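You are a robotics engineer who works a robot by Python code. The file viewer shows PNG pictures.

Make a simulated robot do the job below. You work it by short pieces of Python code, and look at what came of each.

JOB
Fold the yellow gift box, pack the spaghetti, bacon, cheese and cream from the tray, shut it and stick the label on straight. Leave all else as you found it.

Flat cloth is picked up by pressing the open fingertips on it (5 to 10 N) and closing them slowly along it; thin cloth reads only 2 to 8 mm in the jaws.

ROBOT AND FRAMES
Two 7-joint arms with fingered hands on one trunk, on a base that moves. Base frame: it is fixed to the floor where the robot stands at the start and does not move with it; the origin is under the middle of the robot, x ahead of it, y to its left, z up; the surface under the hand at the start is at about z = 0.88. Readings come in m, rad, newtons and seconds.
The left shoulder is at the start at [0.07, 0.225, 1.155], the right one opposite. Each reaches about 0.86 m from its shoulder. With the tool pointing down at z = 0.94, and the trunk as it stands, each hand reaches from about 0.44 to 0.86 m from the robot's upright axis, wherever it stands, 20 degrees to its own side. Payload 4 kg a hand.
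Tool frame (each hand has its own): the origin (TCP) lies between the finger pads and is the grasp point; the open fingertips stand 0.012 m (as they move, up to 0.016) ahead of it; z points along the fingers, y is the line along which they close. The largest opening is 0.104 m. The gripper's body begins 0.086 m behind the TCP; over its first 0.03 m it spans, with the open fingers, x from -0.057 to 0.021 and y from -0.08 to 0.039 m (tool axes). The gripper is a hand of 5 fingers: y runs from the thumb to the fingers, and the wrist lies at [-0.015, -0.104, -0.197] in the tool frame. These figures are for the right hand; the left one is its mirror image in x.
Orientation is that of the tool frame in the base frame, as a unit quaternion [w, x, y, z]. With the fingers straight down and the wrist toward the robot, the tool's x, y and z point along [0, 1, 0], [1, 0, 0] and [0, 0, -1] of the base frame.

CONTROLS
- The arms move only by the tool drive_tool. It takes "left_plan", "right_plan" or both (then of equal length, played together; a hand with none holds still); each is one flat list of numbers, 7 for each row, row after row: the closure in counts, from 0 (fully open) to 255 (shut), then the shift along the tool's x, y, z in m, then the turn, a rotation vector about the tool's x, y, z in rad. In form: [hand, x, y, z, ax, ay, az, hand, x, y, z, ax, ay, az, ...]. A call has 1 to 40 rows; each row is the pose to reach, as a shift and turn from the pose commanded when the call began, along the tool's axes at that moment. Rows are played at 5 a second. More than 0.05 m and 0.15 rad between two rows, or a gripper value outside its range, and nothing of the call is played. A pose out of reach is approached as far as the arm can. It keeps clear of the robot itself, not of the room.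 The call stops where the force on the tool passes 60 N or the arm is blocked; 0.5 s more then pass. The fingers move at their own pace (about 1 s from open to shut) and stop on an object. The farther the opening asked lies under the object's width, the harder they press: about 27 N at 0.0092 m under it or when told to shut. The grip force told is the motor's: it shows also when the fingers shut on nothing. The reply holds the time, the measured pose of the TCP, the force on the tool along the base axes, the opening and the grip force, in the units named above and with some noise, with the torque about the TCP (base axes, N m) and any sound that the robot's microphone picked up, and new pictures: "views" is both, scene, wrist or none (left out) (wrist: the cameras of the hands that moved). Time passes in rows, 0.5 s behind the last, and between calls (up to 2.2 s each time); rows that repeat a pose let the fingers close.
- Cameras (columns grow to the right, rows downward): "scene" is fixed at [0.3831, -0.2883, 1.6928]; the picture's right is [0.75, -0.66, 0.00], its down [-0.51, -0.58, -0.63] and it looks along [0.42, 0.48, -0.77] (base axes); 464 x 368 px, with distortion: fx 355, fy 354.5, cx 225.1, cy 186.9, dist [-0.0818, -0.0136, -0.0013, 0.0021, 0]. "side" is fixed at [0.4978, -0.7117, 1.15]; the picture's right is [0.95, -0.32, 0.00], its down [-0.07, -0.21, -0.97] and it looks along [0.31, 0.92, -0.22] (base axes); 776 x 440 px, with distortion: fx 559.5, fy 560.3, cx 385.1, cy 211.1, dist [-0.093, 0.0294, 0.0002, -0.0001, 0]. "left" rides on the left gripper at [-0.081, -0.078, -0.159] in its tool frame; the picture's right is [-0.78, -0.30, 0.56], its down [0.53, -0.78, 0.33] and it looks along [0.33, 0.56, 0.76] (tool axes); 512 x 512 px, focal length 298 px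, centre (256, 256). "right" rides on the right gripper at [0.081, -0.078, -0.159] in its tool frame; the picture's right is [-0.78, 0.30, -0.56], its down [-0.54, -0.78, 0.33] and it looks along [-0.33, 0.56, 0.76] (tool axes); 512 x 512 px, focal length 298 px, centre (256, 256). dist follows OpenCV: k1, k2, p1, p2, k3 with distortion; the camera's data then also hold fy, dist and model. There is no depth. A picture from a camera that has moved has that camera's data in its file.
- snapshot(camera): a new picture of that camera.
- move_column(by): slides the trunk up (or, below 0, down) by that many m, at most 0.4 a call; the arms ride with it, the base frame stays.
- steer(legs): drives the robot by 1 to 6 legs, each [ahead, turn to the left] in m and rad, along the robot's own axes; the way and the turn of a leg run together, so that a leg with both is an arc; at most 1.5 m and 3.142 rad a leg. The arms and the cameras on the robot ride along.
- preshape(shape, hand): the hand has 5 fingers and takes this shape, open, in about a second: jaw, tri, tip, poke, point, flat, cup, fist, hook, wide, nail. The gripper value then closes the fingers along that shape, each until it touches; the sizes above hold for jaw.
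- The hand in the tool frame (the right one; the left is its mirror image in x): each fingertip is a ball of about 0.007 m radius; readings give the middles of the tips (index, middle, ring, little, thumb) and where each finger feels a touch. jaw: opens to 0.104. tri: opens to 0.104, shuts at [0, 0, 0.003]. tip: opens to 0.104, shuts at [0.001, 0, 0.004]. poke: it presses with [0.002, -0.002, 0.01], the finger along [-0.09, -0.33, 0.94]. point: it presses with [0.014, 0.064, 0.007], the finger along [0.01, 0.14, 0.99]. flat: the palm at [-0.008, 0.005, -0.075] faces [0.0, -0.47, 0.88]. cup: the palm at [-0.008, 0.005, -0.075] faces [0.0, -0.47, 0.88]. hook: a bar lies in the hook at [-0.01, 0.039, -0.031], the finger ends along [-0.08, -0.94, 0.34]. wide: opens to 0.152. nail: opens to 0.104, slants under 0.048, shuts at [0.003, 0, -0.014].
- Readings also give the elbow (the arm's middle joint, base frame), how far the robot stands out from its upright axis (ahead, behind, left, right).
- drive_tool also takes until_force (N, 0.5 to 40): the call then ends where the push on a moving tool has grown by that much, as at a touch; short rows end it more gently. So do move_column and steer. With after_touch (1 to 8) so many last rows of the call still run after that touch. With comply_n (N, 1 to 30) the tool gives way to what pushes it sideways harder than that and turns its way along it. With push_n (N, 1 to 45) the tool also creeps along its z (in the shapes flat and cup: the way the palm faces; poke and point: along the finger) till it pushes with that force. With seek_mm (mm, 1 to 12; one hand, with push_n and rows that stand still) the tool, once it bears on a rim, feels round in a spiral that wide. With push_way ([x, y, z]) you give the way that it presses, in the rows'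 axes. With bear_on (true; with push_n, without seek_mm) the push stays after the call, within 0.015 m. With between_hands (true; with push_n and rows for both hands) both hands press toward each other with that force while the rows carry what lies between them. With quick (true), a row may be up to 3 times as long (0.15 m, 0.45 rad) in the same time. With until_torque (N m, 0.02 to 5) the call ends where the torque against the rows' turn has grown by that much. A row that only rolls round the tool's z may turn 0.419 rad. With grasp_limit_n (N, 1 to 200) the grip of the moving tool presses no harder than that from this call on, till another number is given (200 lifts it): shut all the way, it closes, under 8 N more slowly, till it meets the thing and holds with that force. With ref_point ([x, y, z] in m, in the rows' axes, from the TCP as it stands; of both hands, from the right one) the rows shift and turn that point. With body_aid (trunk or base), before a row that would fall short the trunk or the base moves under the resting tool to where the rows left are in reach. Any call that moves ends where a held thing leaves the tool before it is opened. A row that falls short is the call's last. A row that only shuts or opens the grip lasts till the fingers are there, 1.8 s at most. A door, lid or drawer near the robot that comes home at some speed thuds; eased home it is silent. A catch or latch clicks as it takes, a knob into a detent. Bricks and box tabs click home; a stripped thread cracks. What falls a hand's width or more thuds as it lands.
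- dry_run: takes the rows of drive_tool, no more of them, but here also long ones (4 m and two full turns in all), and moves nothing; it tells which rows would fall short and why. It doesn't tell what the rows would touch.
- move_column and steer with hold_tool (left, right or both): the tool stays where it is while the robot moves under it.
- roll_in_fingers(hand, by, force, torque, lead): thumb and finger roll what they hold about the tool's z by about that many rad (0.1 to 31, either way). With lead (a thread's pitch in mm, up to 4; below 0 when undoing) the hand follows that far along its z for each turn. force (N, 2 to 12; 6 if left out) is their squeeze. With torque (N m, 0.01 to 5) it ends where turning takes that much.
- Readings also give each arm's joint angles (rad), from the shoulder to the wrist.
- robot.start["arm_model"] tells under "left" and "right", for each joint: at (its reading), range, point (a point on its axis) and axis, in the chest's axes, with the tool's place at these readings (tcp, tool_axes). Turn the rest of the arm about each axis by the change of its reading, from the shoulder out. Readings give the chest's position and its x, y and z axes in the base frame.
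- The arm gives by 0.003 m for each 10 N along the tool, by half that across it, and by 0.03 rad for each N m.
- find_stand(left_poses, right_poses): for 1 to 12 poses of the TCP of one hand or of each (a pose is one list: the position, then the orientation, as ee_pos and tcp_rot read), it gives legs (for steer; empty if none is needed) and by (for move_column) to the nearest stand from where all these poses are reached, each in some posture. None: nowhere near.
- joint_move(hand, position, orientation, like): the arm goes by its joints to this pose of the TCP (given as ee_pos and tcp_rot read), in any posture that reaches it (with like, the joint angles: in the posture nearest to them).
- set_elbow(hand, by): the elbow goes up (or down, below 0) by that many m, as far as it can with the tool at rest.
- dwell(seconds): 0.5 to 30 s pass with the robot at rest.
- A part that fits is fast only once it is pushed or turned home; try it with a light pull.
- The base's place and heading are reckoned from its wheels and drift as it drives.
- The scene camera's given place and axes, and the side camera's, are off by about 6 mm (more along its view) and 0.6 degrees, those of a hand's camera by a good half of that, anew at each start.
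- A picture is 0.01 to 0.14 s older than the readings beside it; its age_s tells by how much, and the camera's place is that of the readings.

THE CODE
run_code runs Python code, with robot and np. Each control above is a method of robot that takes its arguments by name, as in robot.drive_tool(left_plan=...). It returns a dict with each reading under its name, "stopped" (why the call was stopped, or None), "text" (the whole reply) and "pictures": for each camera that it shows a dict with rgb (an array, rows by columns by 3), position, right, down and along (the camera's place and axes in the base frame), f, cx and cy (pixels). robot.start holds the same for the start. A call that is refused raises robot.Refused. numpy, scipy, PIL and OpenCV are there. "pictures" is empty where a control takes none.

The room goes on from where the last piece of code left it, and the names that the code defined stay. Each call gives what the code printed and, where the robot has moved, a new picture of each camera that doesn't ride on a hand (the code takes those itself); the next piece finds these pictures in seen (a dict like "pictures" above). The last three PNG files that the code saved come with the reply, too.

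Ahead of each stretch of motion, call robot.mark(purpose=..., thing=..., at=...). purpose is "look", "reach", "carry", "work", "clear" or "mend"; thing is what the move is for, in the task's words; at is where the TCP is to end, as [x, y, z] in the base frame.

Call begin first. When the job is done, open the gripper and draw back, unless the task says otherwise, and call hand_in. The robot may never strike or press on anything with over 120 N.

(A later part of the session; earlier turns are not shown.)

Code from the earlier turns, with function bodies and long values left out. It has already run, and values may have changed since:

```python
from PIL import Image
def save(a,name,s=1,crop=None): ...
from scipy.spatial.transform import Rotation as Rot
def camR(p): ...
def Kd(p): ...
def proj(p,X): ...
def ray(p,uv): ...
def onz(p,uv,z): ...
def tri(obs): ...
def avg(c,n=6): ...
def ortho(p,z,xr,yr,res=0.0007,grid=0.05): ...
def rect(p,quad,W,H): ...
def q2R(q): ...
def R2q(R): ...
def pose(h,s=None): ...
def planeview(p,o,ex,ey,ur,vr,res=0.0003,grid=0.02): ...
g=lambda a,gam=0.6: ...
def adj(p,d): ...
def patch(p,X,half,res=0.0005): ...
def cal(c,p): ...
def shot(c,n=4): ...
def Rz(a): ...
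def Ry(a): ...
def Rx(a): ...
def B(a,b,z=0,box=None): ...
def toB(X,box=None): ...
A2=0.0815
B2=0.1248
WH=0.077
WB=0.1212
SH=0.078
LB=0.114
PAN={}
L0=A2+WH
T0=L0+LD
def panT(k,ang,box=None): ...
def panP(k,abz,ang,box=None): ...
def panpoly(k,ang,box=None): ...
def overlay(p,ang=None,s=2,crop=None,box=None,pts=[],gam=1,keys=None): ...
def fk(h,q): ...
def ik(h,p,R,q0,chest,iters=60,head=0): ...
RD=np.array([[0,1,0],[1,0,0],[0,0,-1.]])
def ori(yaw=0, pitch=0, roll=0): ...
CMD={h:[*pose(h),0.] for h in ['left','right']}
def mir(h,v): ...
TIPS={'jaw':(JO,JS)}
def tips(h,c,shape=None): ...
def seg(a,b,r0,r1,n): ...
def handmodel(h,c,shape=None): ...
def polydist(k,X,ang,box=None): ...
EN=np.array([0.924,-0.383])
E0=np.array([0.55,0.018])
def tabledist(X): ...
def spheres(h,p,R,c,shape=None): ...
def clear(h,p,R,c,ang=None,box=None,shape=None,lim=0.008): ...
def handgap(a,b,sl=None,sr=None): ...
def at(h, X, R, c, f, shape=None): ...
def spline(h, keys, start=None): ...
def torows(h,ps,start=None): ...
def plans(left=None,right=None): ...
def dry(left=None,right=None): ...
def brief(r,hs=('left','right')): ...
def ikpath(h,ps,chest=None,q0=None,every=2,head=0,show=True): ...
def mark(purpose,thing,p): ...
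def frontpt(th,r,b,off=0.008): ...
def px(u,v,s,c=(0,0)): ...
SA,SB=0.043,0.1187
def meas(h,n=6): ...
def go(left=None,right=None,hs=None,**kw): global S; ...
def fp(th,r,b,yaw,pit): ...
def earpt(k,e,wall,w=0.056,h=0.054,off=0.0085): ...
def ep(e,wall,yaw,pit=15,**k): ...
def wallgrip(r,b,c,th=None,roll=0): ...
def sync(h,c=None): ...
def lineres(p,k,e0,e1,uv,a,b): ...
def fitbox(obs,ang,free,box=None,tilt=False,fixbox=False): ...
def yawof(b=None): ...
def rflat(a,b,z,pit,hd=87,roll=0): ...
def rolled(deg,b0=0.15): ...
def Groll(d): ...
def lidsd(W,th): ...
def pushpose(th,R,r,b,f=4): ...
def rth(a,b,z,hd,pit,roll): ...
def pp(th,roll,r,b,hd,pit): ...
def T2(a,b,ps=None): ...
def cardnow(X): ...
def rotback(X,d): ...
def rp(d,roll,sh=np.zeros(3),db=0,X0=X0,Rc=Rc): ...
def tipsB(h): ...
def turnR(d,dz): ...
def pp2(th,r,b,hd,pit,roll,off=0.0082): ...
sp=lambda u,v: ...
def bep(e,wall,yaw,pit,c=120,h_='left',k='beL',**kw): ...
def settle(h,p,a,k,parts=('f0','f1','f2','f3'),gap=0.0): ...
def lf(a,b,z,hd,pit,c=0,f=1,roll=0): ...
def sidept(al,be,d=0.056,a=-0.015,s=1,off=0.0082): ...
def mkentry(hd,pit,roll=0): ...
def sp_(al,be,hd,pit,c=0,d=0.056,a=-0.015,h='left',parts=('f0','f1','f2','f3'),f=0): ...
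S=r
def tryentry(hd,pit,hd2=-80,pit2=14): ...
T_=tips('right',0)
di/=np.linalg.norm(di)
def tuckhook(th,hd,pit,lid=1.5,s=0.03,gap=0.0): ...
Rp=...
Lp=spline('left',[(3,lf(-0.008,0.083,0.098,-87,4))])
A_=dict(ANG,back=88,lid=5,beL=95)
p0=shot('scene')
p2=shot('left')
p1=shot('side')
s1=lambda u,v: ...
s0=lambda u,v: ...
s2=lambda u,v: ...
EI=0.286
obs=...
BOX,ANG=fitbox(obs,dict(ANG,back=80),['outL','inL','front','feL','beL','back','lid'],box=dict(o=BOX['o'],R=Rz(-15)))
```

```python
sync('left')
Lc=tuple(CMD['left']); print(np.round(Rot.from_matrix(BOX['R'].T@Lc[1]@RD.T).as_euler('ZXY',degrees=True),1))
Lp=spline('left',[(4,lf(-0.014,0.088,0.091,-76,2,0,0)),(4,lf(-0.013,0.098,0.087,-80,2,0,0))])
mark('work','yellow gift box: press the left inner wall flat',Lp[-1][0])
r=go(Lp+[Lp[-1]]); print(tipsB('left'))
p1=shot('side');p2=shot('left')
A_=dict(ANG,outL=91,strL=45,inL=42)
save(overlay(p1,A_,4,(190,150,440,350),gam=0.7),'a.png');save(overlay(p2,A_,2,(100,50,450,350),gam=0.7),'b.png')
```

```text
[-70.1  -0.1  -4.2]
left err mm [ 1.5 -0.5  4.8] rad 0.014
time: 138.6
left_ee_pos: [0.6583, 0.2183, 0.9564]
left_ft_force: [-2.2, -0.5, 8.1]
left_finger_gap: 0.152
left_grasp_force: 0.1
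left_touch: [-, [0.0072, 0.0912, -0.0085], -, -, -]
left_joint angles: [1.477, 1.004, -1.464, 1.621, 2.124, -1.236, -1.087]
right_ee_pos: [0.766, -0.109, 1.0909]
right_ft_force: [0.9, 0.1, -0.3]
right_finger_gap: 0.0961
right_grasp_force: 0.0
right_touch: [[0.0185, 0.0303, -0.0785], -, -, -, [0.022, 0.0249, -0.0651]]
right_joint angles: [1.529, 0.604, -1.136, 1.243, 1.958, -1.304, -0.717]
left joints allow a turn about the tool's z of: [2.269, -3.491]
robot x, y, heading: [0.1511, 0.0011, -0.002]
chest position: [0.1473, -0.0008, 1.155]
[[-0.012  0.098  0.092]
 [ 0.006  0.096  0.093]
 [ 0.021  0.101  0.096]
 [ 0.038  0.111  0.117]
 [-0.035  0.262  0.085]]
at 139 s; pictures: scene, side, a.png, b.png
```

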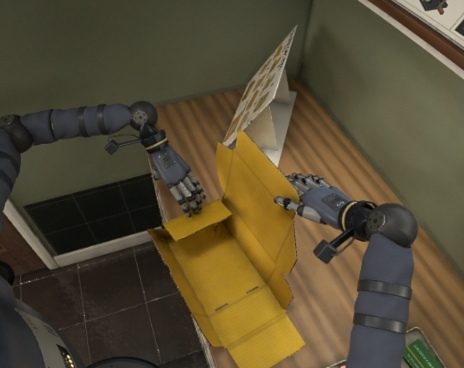

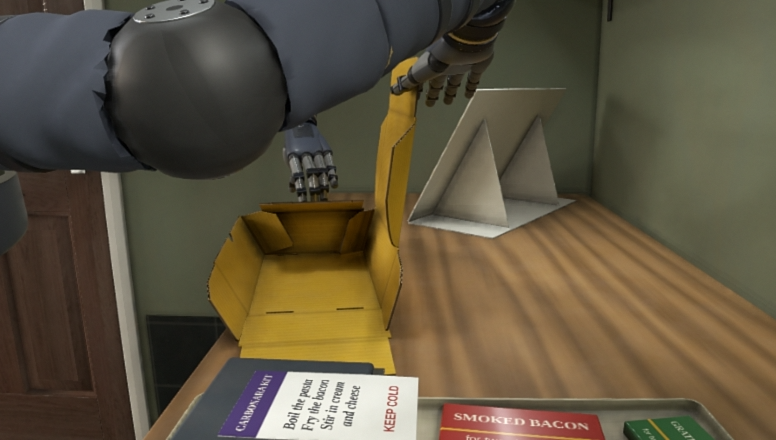

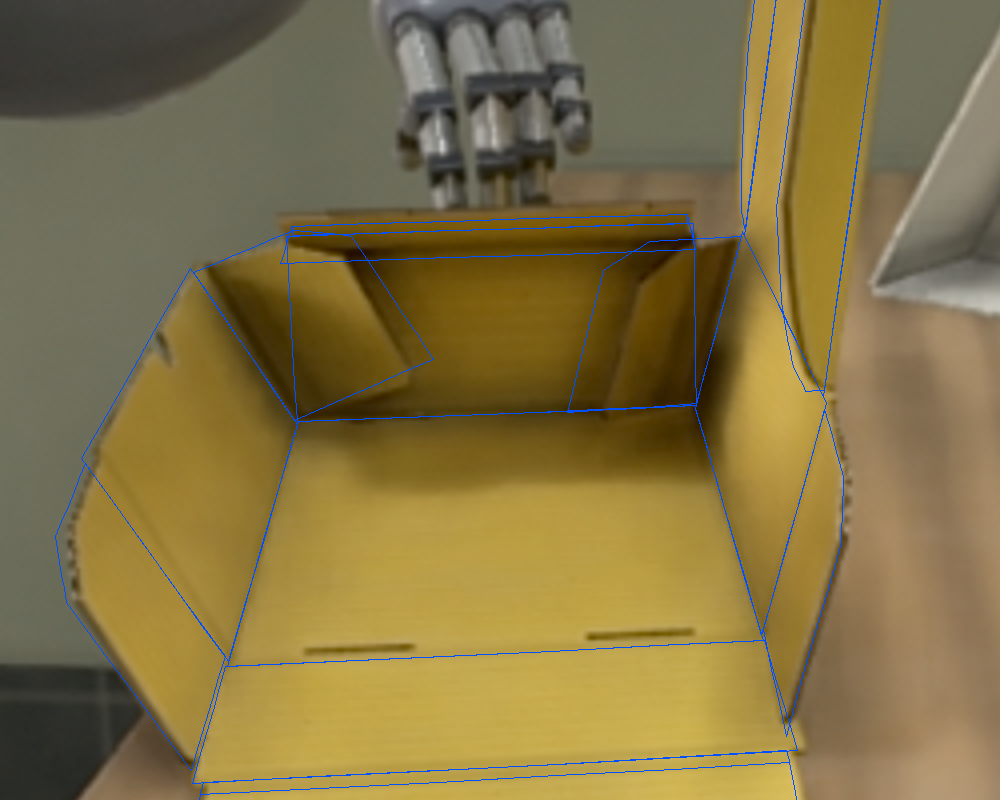

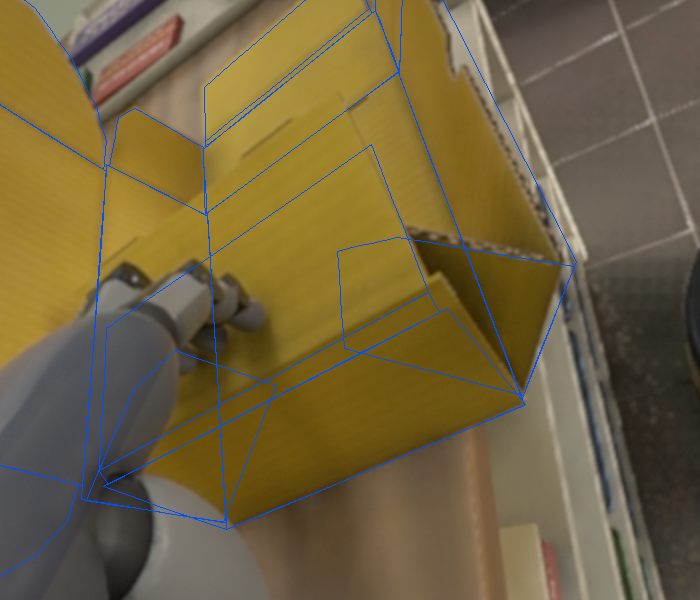

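```python
print(PAN)
print(TIPS)
P={c:shot(c,3) for c in ['scene','side','left','right']}
save(g(P['scene']['rgb'],0.8),'a.png',2.2)
save(g(P['side']['rgb'],0.8),'b.png',1.7)
save(np.hstack([g(P['left']['rgb'],0.8),g(P['right']['rgb'],0.8)]),'c.png',1.5)
```

```text
{'base': (None, None, None, [(-0.0815, -0.1248), (0.0815, -0.1248), (0.0815, 0.1248), (-0.0815, 0.1248)]), 'front': ('base', (-0.0815, 0), (0, 1), [(-0.0815, -0.1212), (-0.0815, 0.1212), (-0.1585, 0.1212), (-0.1585, -0.1212)]), 'back': ('base', (0.0815, 0), (0, -1), [(0.0815, -0.1212), (0.0815, 0.1212), (0.1585, 0.1212), (0.1585, -0.1212)]), 'lid': ('back', (0.1585, 0), (0, -1), [(0.1585, -0.114), (0.1585, 0.114), (0.3155, 0.114), (0.3155, -0.114)]), 'tuck': ('lid', (0.3155, 0), (0, -1), [(0.3155, -0.111), (0.3155, 0.111), (0.3695, 0.111), (0.3825, 0.106), (0.3875, 0.093), (0.3875, -0.093), (0.3825, -0.106), (0.3695, -0.111)]), 'feL': ('front', (0, 0.1212), (1, 0), [(-0.0835, 0.1212), (-0.0835, 0.199), (-0.14150000000000001, 0.199), (-0.1535, 0.177), (-0.1565, 0.1212)]), 'beL': ('back', (0, 0.1212), (1, 0), [(0.0835, 0.1212), (0.0835, 0.199), (0.14150000000000001, 0.199), (0.1535, 0.177), (0.1565, 0.1212)]), 'outL': ('base', (0, 0.1248), (1, 0), [(-0.082, 0.1248), (0.082, 0.1248), (0.082, 0.20279999999999998), (-0.082, 0.20279999999999998)]), 'strL': ('outL', (0, 0.20279999999999998), (1, 0), [(-0.079, 0.20279999999999998), (0.079, 0.20279999999999998), (0.079, 0.21), (-0.079, 0.21)]), 'inL': ('strL', (0, 0.21), (1, 0), [(-0.079, 0.21), (0.079, 0.21), (0.076, 0.286), (-0.076, 0.286)]), 'dfL': ('lid', (0, 0.114), (1, 0), [(0.1605, 0.114), (0.1645, 0.133), (0.1765, 0.15), (0.1985, 0.168), (0.2275, 0.183), (0.2865, 0.183), (0.3105, 0.114)]), 'feR': ('front', (0, -0.1212), (-1, 0), [(-0.0835, -0.1212), (-0.0835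, -0.199), (-0.14150000000000001, -0.199), (-0.1535, -0.177), (-0.1565, -0.1212)]), 'beR': ('back', (0, -0.1212), (-1, 0), [(0.0835, -0.1212), (0.0835, -0.199), (0.14150000000000001, -0.199), (0.1535, -0.177), (0.1565, -0.1212)]), 'outR': ('base', (0, -0.1248), (-1, 0), [(-0.082, -0.1248), (0.082, -0.1248), (0.082, -0.20279999999999998), (-0.082, -0.20279999999999998)]), 'strR': ('outR', (0, -0.20279999999999998), (-1, 0), [(-0.079, -0.20279999999999998), (0.079, -0.20279999999999998), (0.079, -0.21), (-0.079, -0.21)]), 'inR': ('strR', (0, -0.21), (-1, 0), [(-0.079, -0.21), (0.079, -0.21), (0.076, -0.286), (-0.076, -0.286)]), 'dfR': ('lid', (0, -0.114), (-1, 0), [(0.1605, -0.114), (0.1645, -0.133), (0.1765, -0.15), (0.1985, -0.168), (0.2275, -0.183), (0.2865, -0.183), (0.3105, -0.114)])}
{'jaw': (array([[ 0.006,  0.059,  0.003],
       [-0.011,  0.059,  0.004],
       [-0.028,  0.06 ,  0.   ],
       [-0.043,  0.057, -0.019],
       [ 0.   , -0.059,  0.002]]), array([[ 0.006,  0.007,  0.004],
       [-0.011,  0.007,  0.004],
       [-0.027,  0.008,  0.   ],
       [-0.042,  0.01 , -0.012],
       [ 0.   , -0.008,  0.003]])), 'flat': (array([[ 0.0102,  0.0936, -0.0219],
       [-0.0103,  0.103 , -0.0175],
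       [-0.0322,  0.0898, -0.0162],
       [-0.0532,  0.0717, -0.0297],
       [ 0.0448,  0.0537, -0.0458]]), array([[ 0.0102,  0.0936, -0.0219],
       [-0.0103,  0.103 , -0.0175],
       [-0.0322,  0.0898, -0.0162],
       [-0.0532,  0.0717, -0.0297],
       [ 0.0448,  0.0537, -0.0458]])), 'wide': (array([[ 0.006 ,  0.0817, -0.0146],
       [-0.0103,  0.0816, -0.0123],
       [-0.0277,  0.0822, -0.0156],
       [-0.0453,  0.0736, -0.0327],
       [-0.0001, -0.083 , -0.0138]]), array([[ 0.006,  0.007,  0.004],
       [-0.011,  0.007,  0.004],
       [-0.027,  0.008,  0.   ],
       [-0.042,  0.01 , -0.012],
       [ 0.   , -0.008,  0.003]]))}
at 139 s; pictures: a.png, b.png, c.png
```

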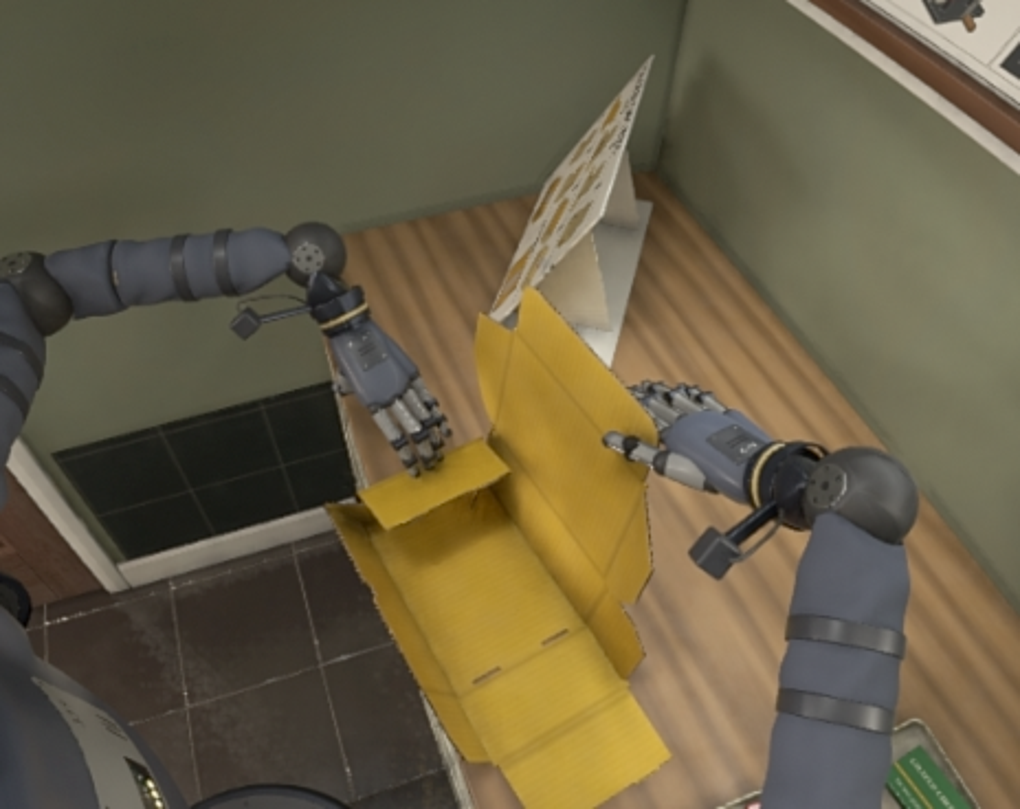

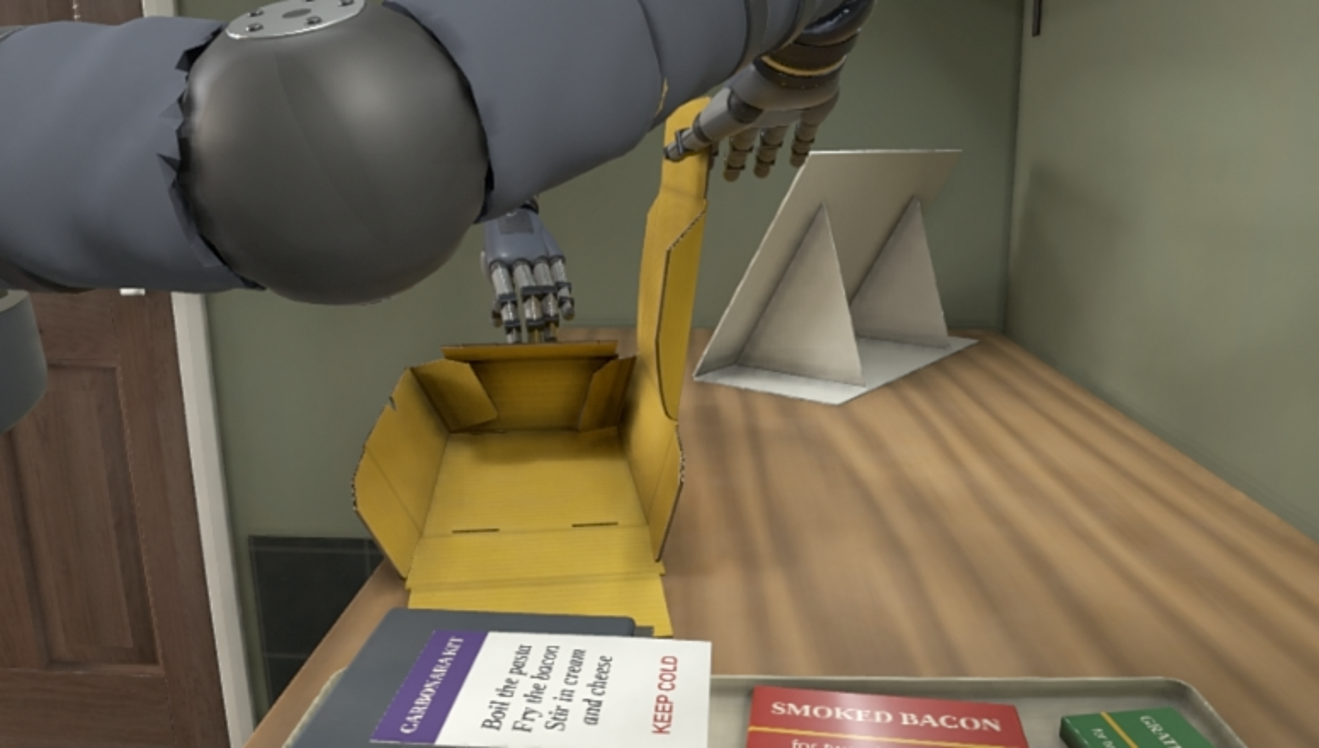

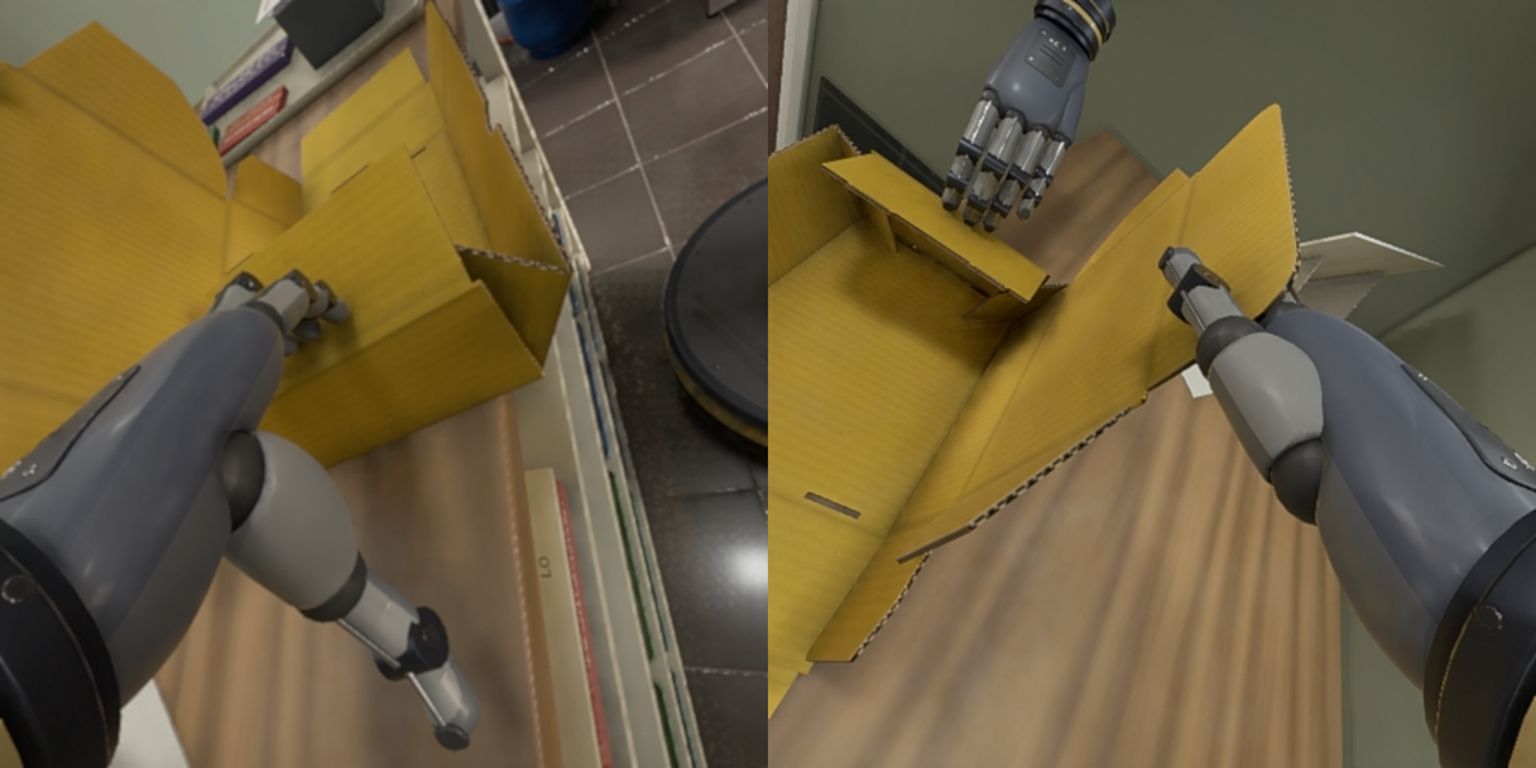

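```python
A_=dict(ANG,front=63,back=75,outL=96,strL=40,inL=35,feL=135,beL=145)
def ov(p,a,name,s,crop,**k):
    im=overlay(p,a,s,crop,**k)
    if im is not None:
        (Image.fromarray(im) if isinstance(im,np.ndarray) else im).save(name)
ov(P['side'],A_,'a.png',5,(190,170,430,370))
ov(P['scene'],A_,'b.png',5,(130,170,330,368))
ov(P['right'],A_,'c.png',4,(0,50,260,300))
```

```text
at 139 s; pictures: a.png, b.png, c.png
```

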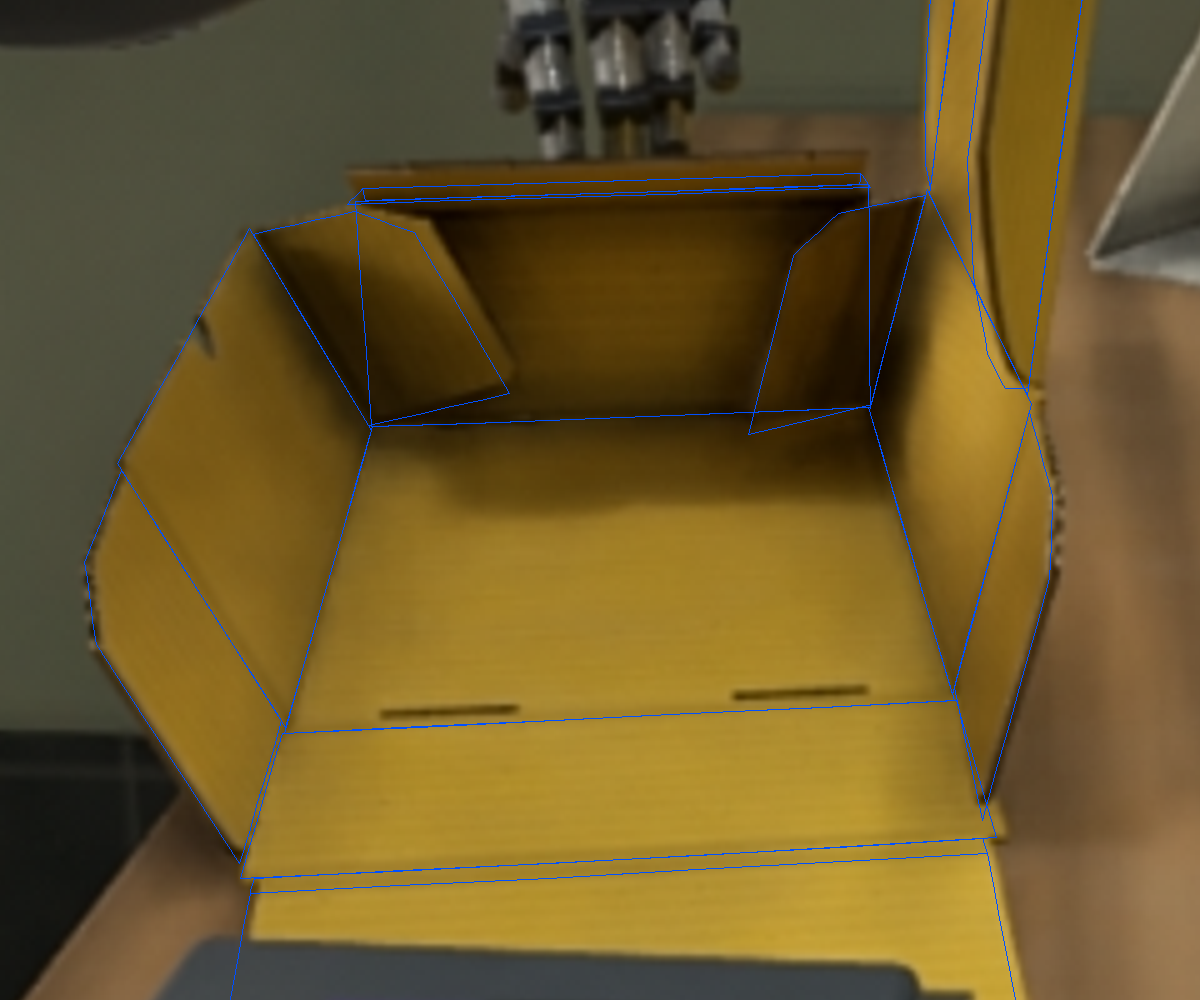

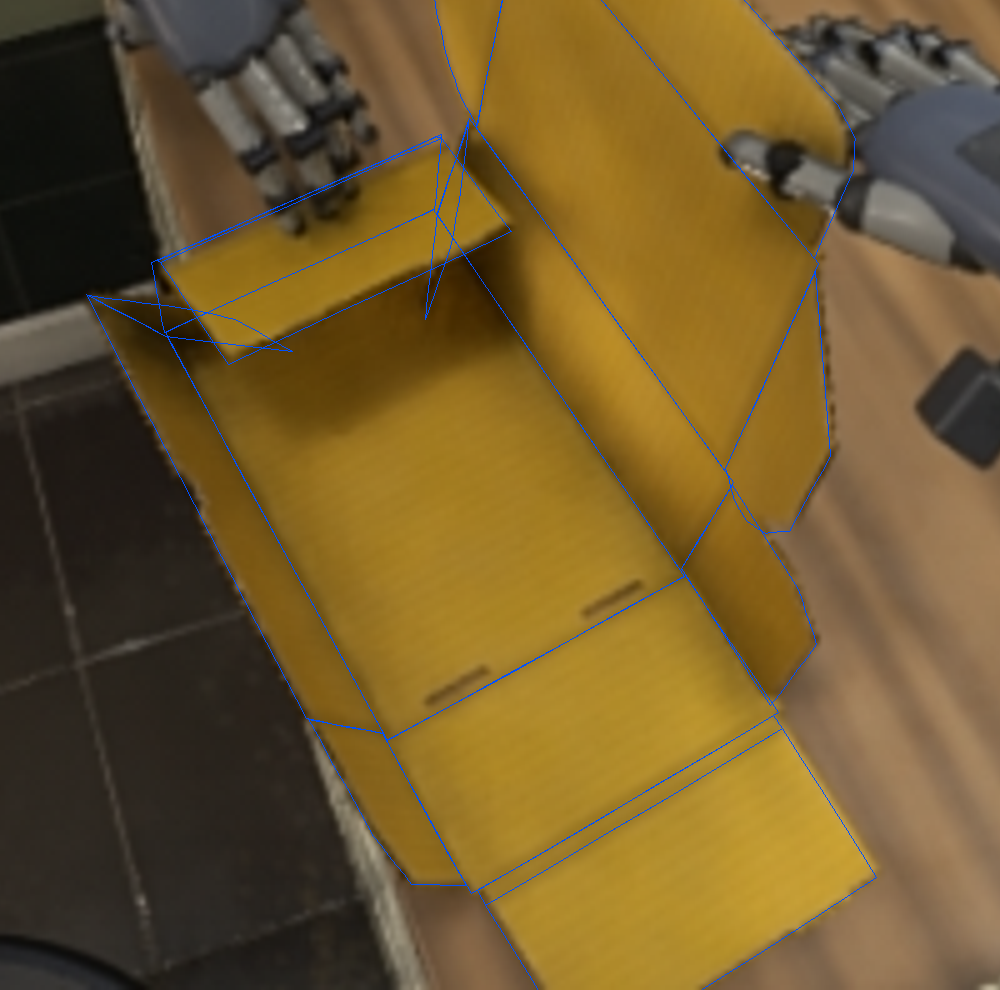

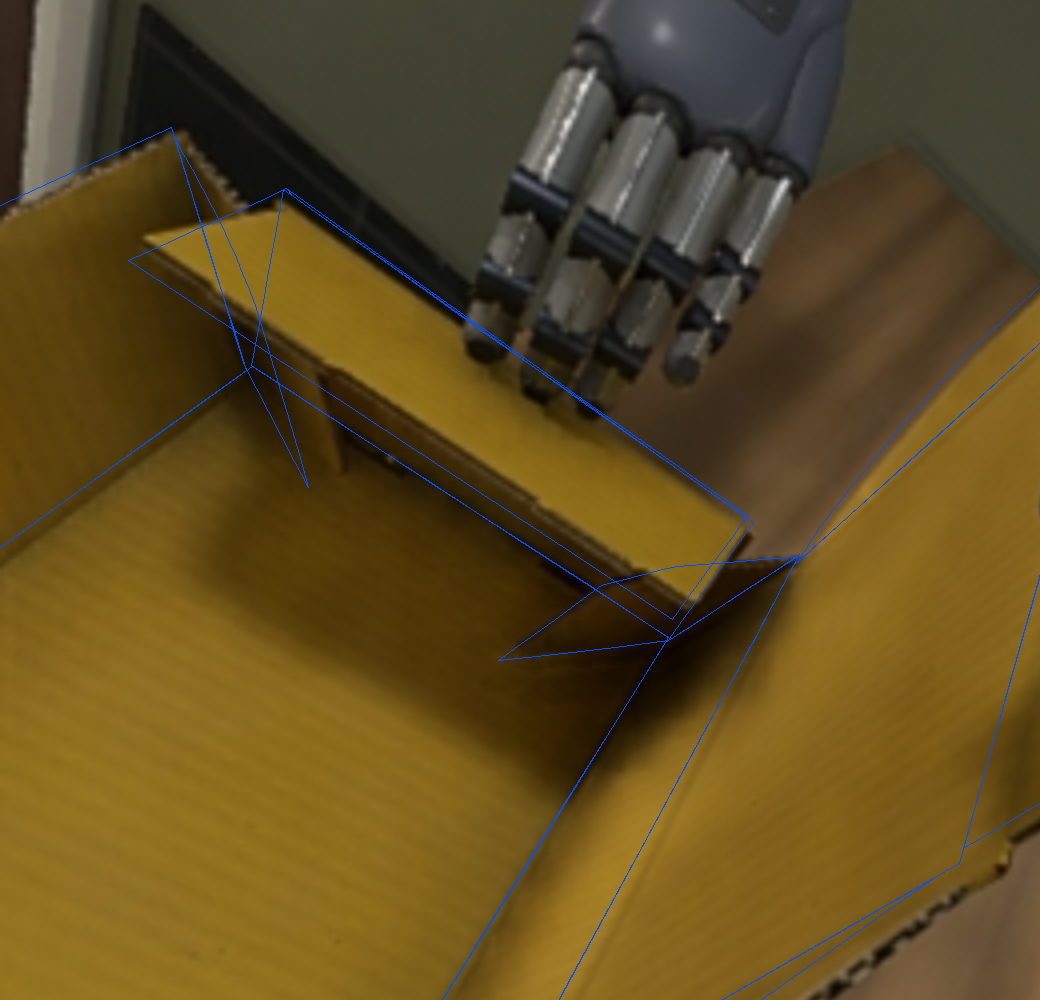

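```python
sd=lambda u,v:px(u,v,5,(190,170)); sc=lambda u,v:px(u,v,5,(130,170))
ps,pc=P['side'],P['scene']
obs=[(ps,'feL',(-0.0835,0.199),sd(515,372)),(ps,'feL',(-0.1415,0.199),sd(430,218)),(ps,'beL',(0.0835,0.199),sd(752,404)),
(ps,'inL',(-0.076,0.286),sd(348,172)),(ps,'inL',(0.076,0.286),sd(866,153)),(ps,'front',(-0.1585,0.1212),sd(250,232)),(ps,'front',(-0.1585,-0.1212),sd(120,465)),
(ps,'back',(0.1585,0.1212),sd(927,194)),(ps,'back',(0.1585,-0.1212),sd(1040,402)),(ps,'outR',(-0.082,-0.2028),sd(242,876)),(ps,'outR',(0.082,-0.2028),sd(1006,836)),
(pc,'inL',(-0.076,0.286),sc(230,357)),(pc,'inL',(0.076,0.286),sc(510,225)),(pc,'outL',(-0.082,0.2028),sc(157,268)),(pc,'outL',(0.082,0.2028),sc(443,141)),(pc,'front',(-0.1585,0.1212),sc(87,295)),(pc,'inR',(0.076,-0.286),sc(877,878))]
bx,an=fitbox(obs,A_,['front','back','outL','inL','feL','beL'])
ov(P['side'],an,'a.png',5,(190,170,430,370),box=bx,gam=0.6)
print(tipsB('left'),tipsB('right'))
print({k:S[k] for k in S if k not in('text','pictures')})
```

```text
o [0.6415, 0.0398, 0.882] zyx [-11.43, 0.0, 0.0] {'front': 62.0, 'back': 72.0, 'outL': 98.8, 'inL': 23.3, 'feL': 128.3, 'beL': 142.3} res [1.7, 1.0, -0.7, 0.0, -1.9, 3.9, -0.6, 0.0, 0.8, 0.5, -0.5, -0.6, -0.3, -0.2, 1.4, -0.6, 1.0, 0.7, 0.4, -0.4, -1.2, -0.9, -0.6, -0.3, 0.5, -0.7, -0.5, 0.5, 0.3, -0.0, -0.5, -0.0, 0.3, -1.0]
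[[-0.012  0.098  0.092]
 [ 0.006  0.096  0.093]
 [ 0.021  0.101  0.096]
 [ 0.038  0.111  0.117]
 [-0.035  0.262  0.085]] [[ 0.143 -0.03   0.254]
 [ 0.164 -0.02   0.248]
 [ 0.187 -0.031  0.251]
 [ 0.209 -0.054  0.261]
 [ 0.112 -0.072  0.266]]
{'stopped': None, 'time': 138.6, 'left_ee_pos': [0.6583, 0.2183, 0.9564], 'left_tcp_rot': [0.024, 1.0, -0.017, 0.001], 'left_ft_force': [-2.2, -0.5, 8.1], 'left_torque': [-0.7, -0.03, -0.13], 'left_finger_gap': 0.152, 'left_grasp_force': 0.1, 'left_shape': 'wide', 'left_fingertips': [[-0.006, 0.0821, -0.0137], [0.0118, 0.0869, -0.0149], [0.0268, 0.0845, -0.0172], [0.0459, 0.0785, -0.0383], [-0.0008, -0.0837, -0.0151]], 'left_touch': [None, [0.0072, 0.0912, -0.0085], None, None, None], 'left_joint angles': [1.477, 1.004, -1.464, 1.621, 2.124, -1.236, -1.087], 'left_elbow': [0.4095, 0.4934, 1.1399], 'right_ee_pos': [0.766, -0.109, 1.0909], 'right_tcp_rot': [0.01, 0.11, 0.989, 0.1], 'right_ft_force': [0.9, 0.1, -0.3], 'right_torque': [-0.05, 0.05, -0.03], 'right_finger_gap': 0.0961, 'right_grasp_force': 0.0, 'right_shape': 'flat', 'right_fingertips': [[0.0111, 0.0968, -0.0266], [-0.01, 0.1055, -0.0183], [-0.0328, 0.0965, -0.0237], [-0.0552, 0.0762, -0.0377], [0.0406, 0.0577, -0.0461]], 'right_touch': [[0.0185, 0.0303, -0.0785], None, None, None, [0.022, 0.0249, -0.0651]], 'right_joint angles': [1.529, 0.604, -1.136, 1.243, 1.958, -1.304, -0.717], 'right_elbow': [0.5003, -0.3962, 1.1468], "left joints allow a turn about the tool's z of": [2.269, -3.491], 'trunk travel left (down, up)': [-0.652, 0.288], 'robot x, y, heading': [0.1511, 0.0011, -0.002], 'stands out': [0.695, 0.27, 0.562, 0.476], 'chest position': [0.1473, -0.0008, 1.155], 'chest axes': [[1.0, 0.0001, 0.0007], [-0.0001, 1.0, 0.0001], [-0.0007, -0.0001, 1.0]]}
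at 139 s; pictures: a.png
```

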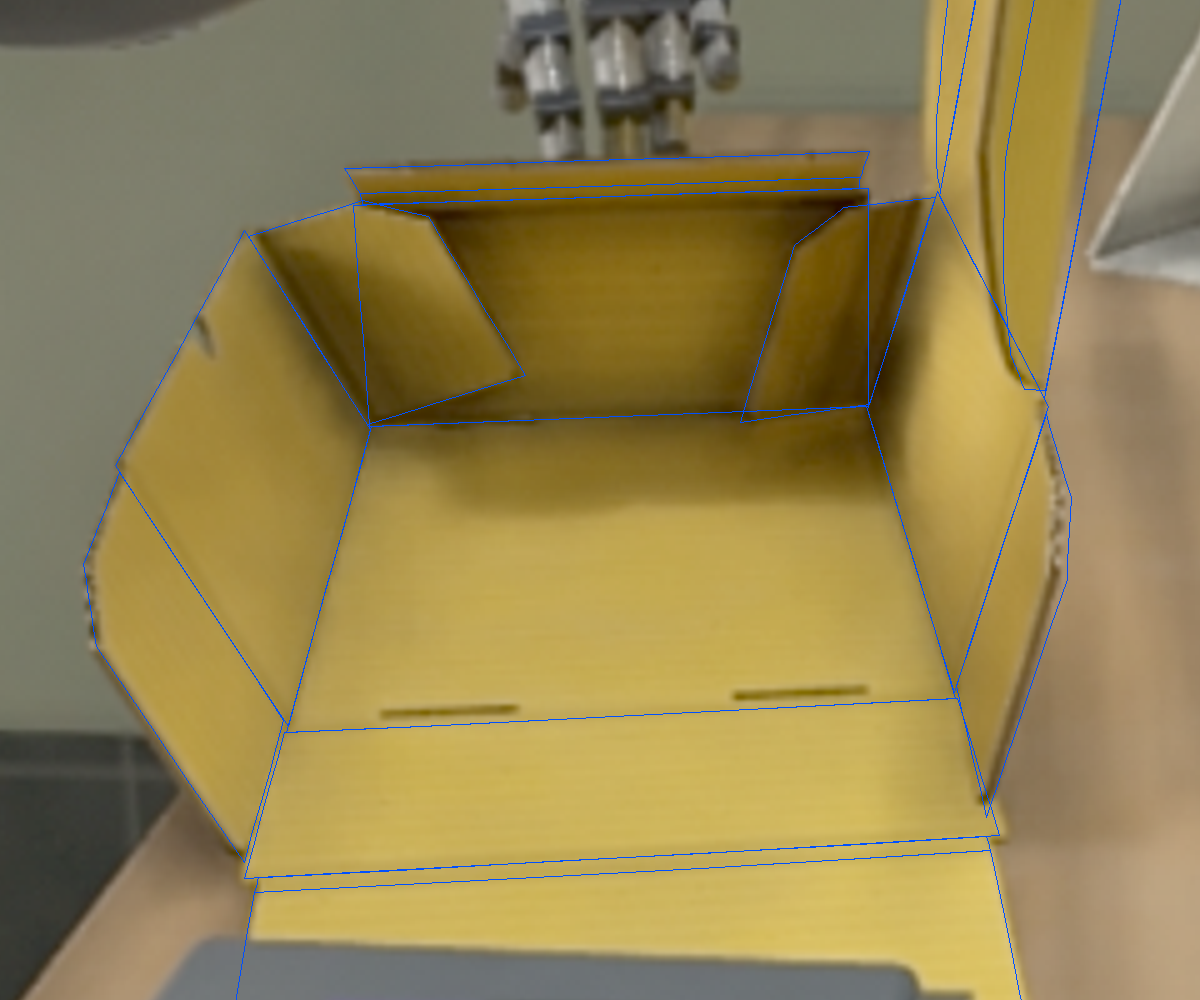

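```python
ANG.update(front=62.5,back=74.5,outL=98.5,strL=35,inL=28.5,feL=128,beL=140); BOX=bx; YB=yawof() if 0 else float(Rot.from_matrix(BOX['R']).as_euler('ZYX',degrees=True)[0])
pR,RR,_=CMD['right']
E=pose('right')[0]+pose('right')[1]@np.array([0.0185,0.0303,-0.0785]); print(toB(E))
def lidarc(d):
    e=toB(E)-[A2,0,0]; e2=Ry(-d)@e
    return (pR+BOX['R']@(e2-e),RR,0)
for d in (5,10,15,18):
    p=lidarc(d); a=dict(ANG,back=74.5+d)
    print(d,np.round(toB(p[0])-toB(pR),3),clear('left',*pose('left'),0,a,lim=0.015),handgap((*pose('left'),0),p))
ps_=spline('right',[(3,lidarc(8)),(4,lidarc(16))])
r=dry(right=ps_)
```

```text
[ 0.13348822 -0.10683077  0.29191392]
5 [-0.026 -0.     0.003] ['outL-f1 11', 'strL-f1 4', 'inL-f1 -3'] (np.float64(0.203), 'f2', 'f0')
10 [-0.051 -0.     0.005] ['outL-f1 11', 'strL-f1 4', 'inL-f1 -3'] (np.float64(0.193), 'f1', 'f0')
15 [-0.077 -0.     0.004] ['outL-f1 11', 'strL-f1 4', 'inL-f1 -3'] (np.float64(0.182), 'f1', 'f1')
18 [-0.093 -0.     0.002] ['outL-f1 11', 'strL-f1 4', 'inL-f1 -3'] (np.float64(0.175), 'f1', 'f1')
every row is in reach
right fingertips at the last pose, as now bent (base frame): [[0.694, -0.002, 1.143], [0.717, 0.003, 1.134], [0.738, -0.011, 1.137], [0.754, -0.039, 1.145], [0.657, -0.038, 1.151]]
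at 139 s; pictures: scene, side
```

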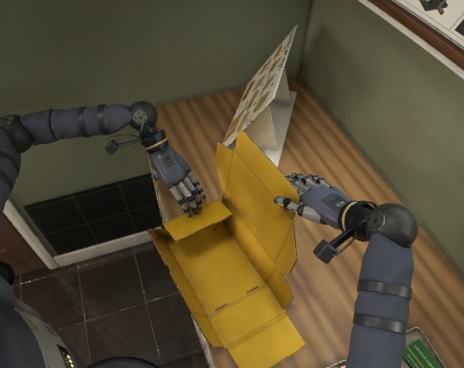

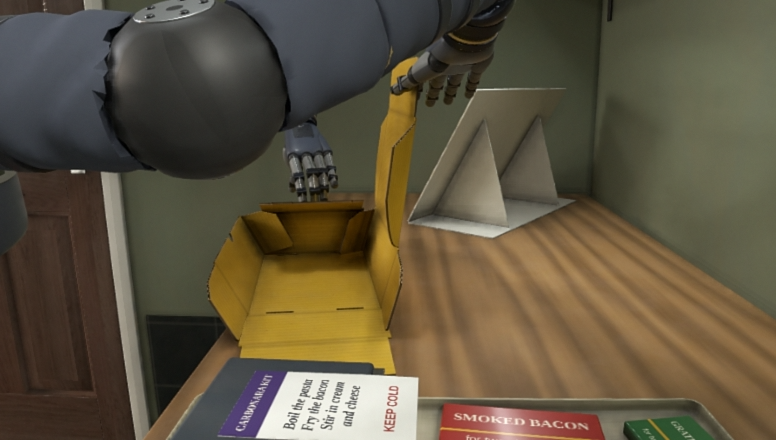

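```python
pl=lf(-0.013,0.111,0.087,-80,2,0,0)
print(np.round(toB(pl[0])-toB(CMD['left'][0]),4))
L=spline('left',[(4,pl)]); Rr=spline('right',[(4,lidarc(7)),(4,lidarc(15))])
mark('work','gift box back wall',Rr[-1][0])
r=go(L,Rr)
P={c:shot(c,3) for c in ['scene','side','left','right']}
ANG.update(back=89,outL=90)
save(g(P['side']['rgb'],0.6),'a.png',5,(190,150,430,370))
save(g(P['scene']['rgb'],0.7),'b.png',4,(110,110,350,368))
save(np.hstack([g(P['left']['rgb'],0.7),g(P['right']['rgb'],0.7)]),'c.png',1.5)
print(tipsB('left'))
```

```text
[-0.0007  0.0135  0.    ]
left err mm [2.2 0.7 4.1] rad 0.011
right err mm [-0.2 -3.2 -0.6] rad 0.017
time: 141.0
left_ee_pos: [0.661, 0.2329, 0.9557]
left_ft_force: [0.6, 1.1, 6.9]
left_finger_gap: 0.1519
left_grasp_force: 0.1
left_touch: [[-0.0097, 0.0907, -0.0112], [0.006, 0.0845, -0.0053], -, -, -]
left_joint angles: [1.491, 1.019, -1.489, 1.592, 2.143, -1.248, -1.124]
right_ee_pos: [0.6901, -0.0954, 1.0936]
right_ft_force: [1.6, -2.7, 0.1]
right_finger_gap: 0.0001
right_grasp_force: 0.0
right_touch: [[0.0155, 0.0823, -0.0339], -, -, -, [0.0209, 0.0238, -0.0689]]
right_joint angles: [1.484, 0.761, -1.108, 1.637, 1.916, -1.206, -0.475]
left joints allow a turn about the tool's z of: [2.269, -3.665]
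right joints allow a turn about the tool's z of: [3.84, -2.269]
robot x, y, heading: [0.1511, 0.0011, -0.002]
chest position: [0.1481, 0.0002, 1.1574]
[[-0.011  0.11   0.094]
 [ 0.005  0.114  0.091]
 [ 0.022  0.115  0.095]
 [ 0.039  0.126  0.116]
 [-0.034  0.276  0.085]]
at 141 s; pictures: scene, side, a.png, b.png, c.png
```

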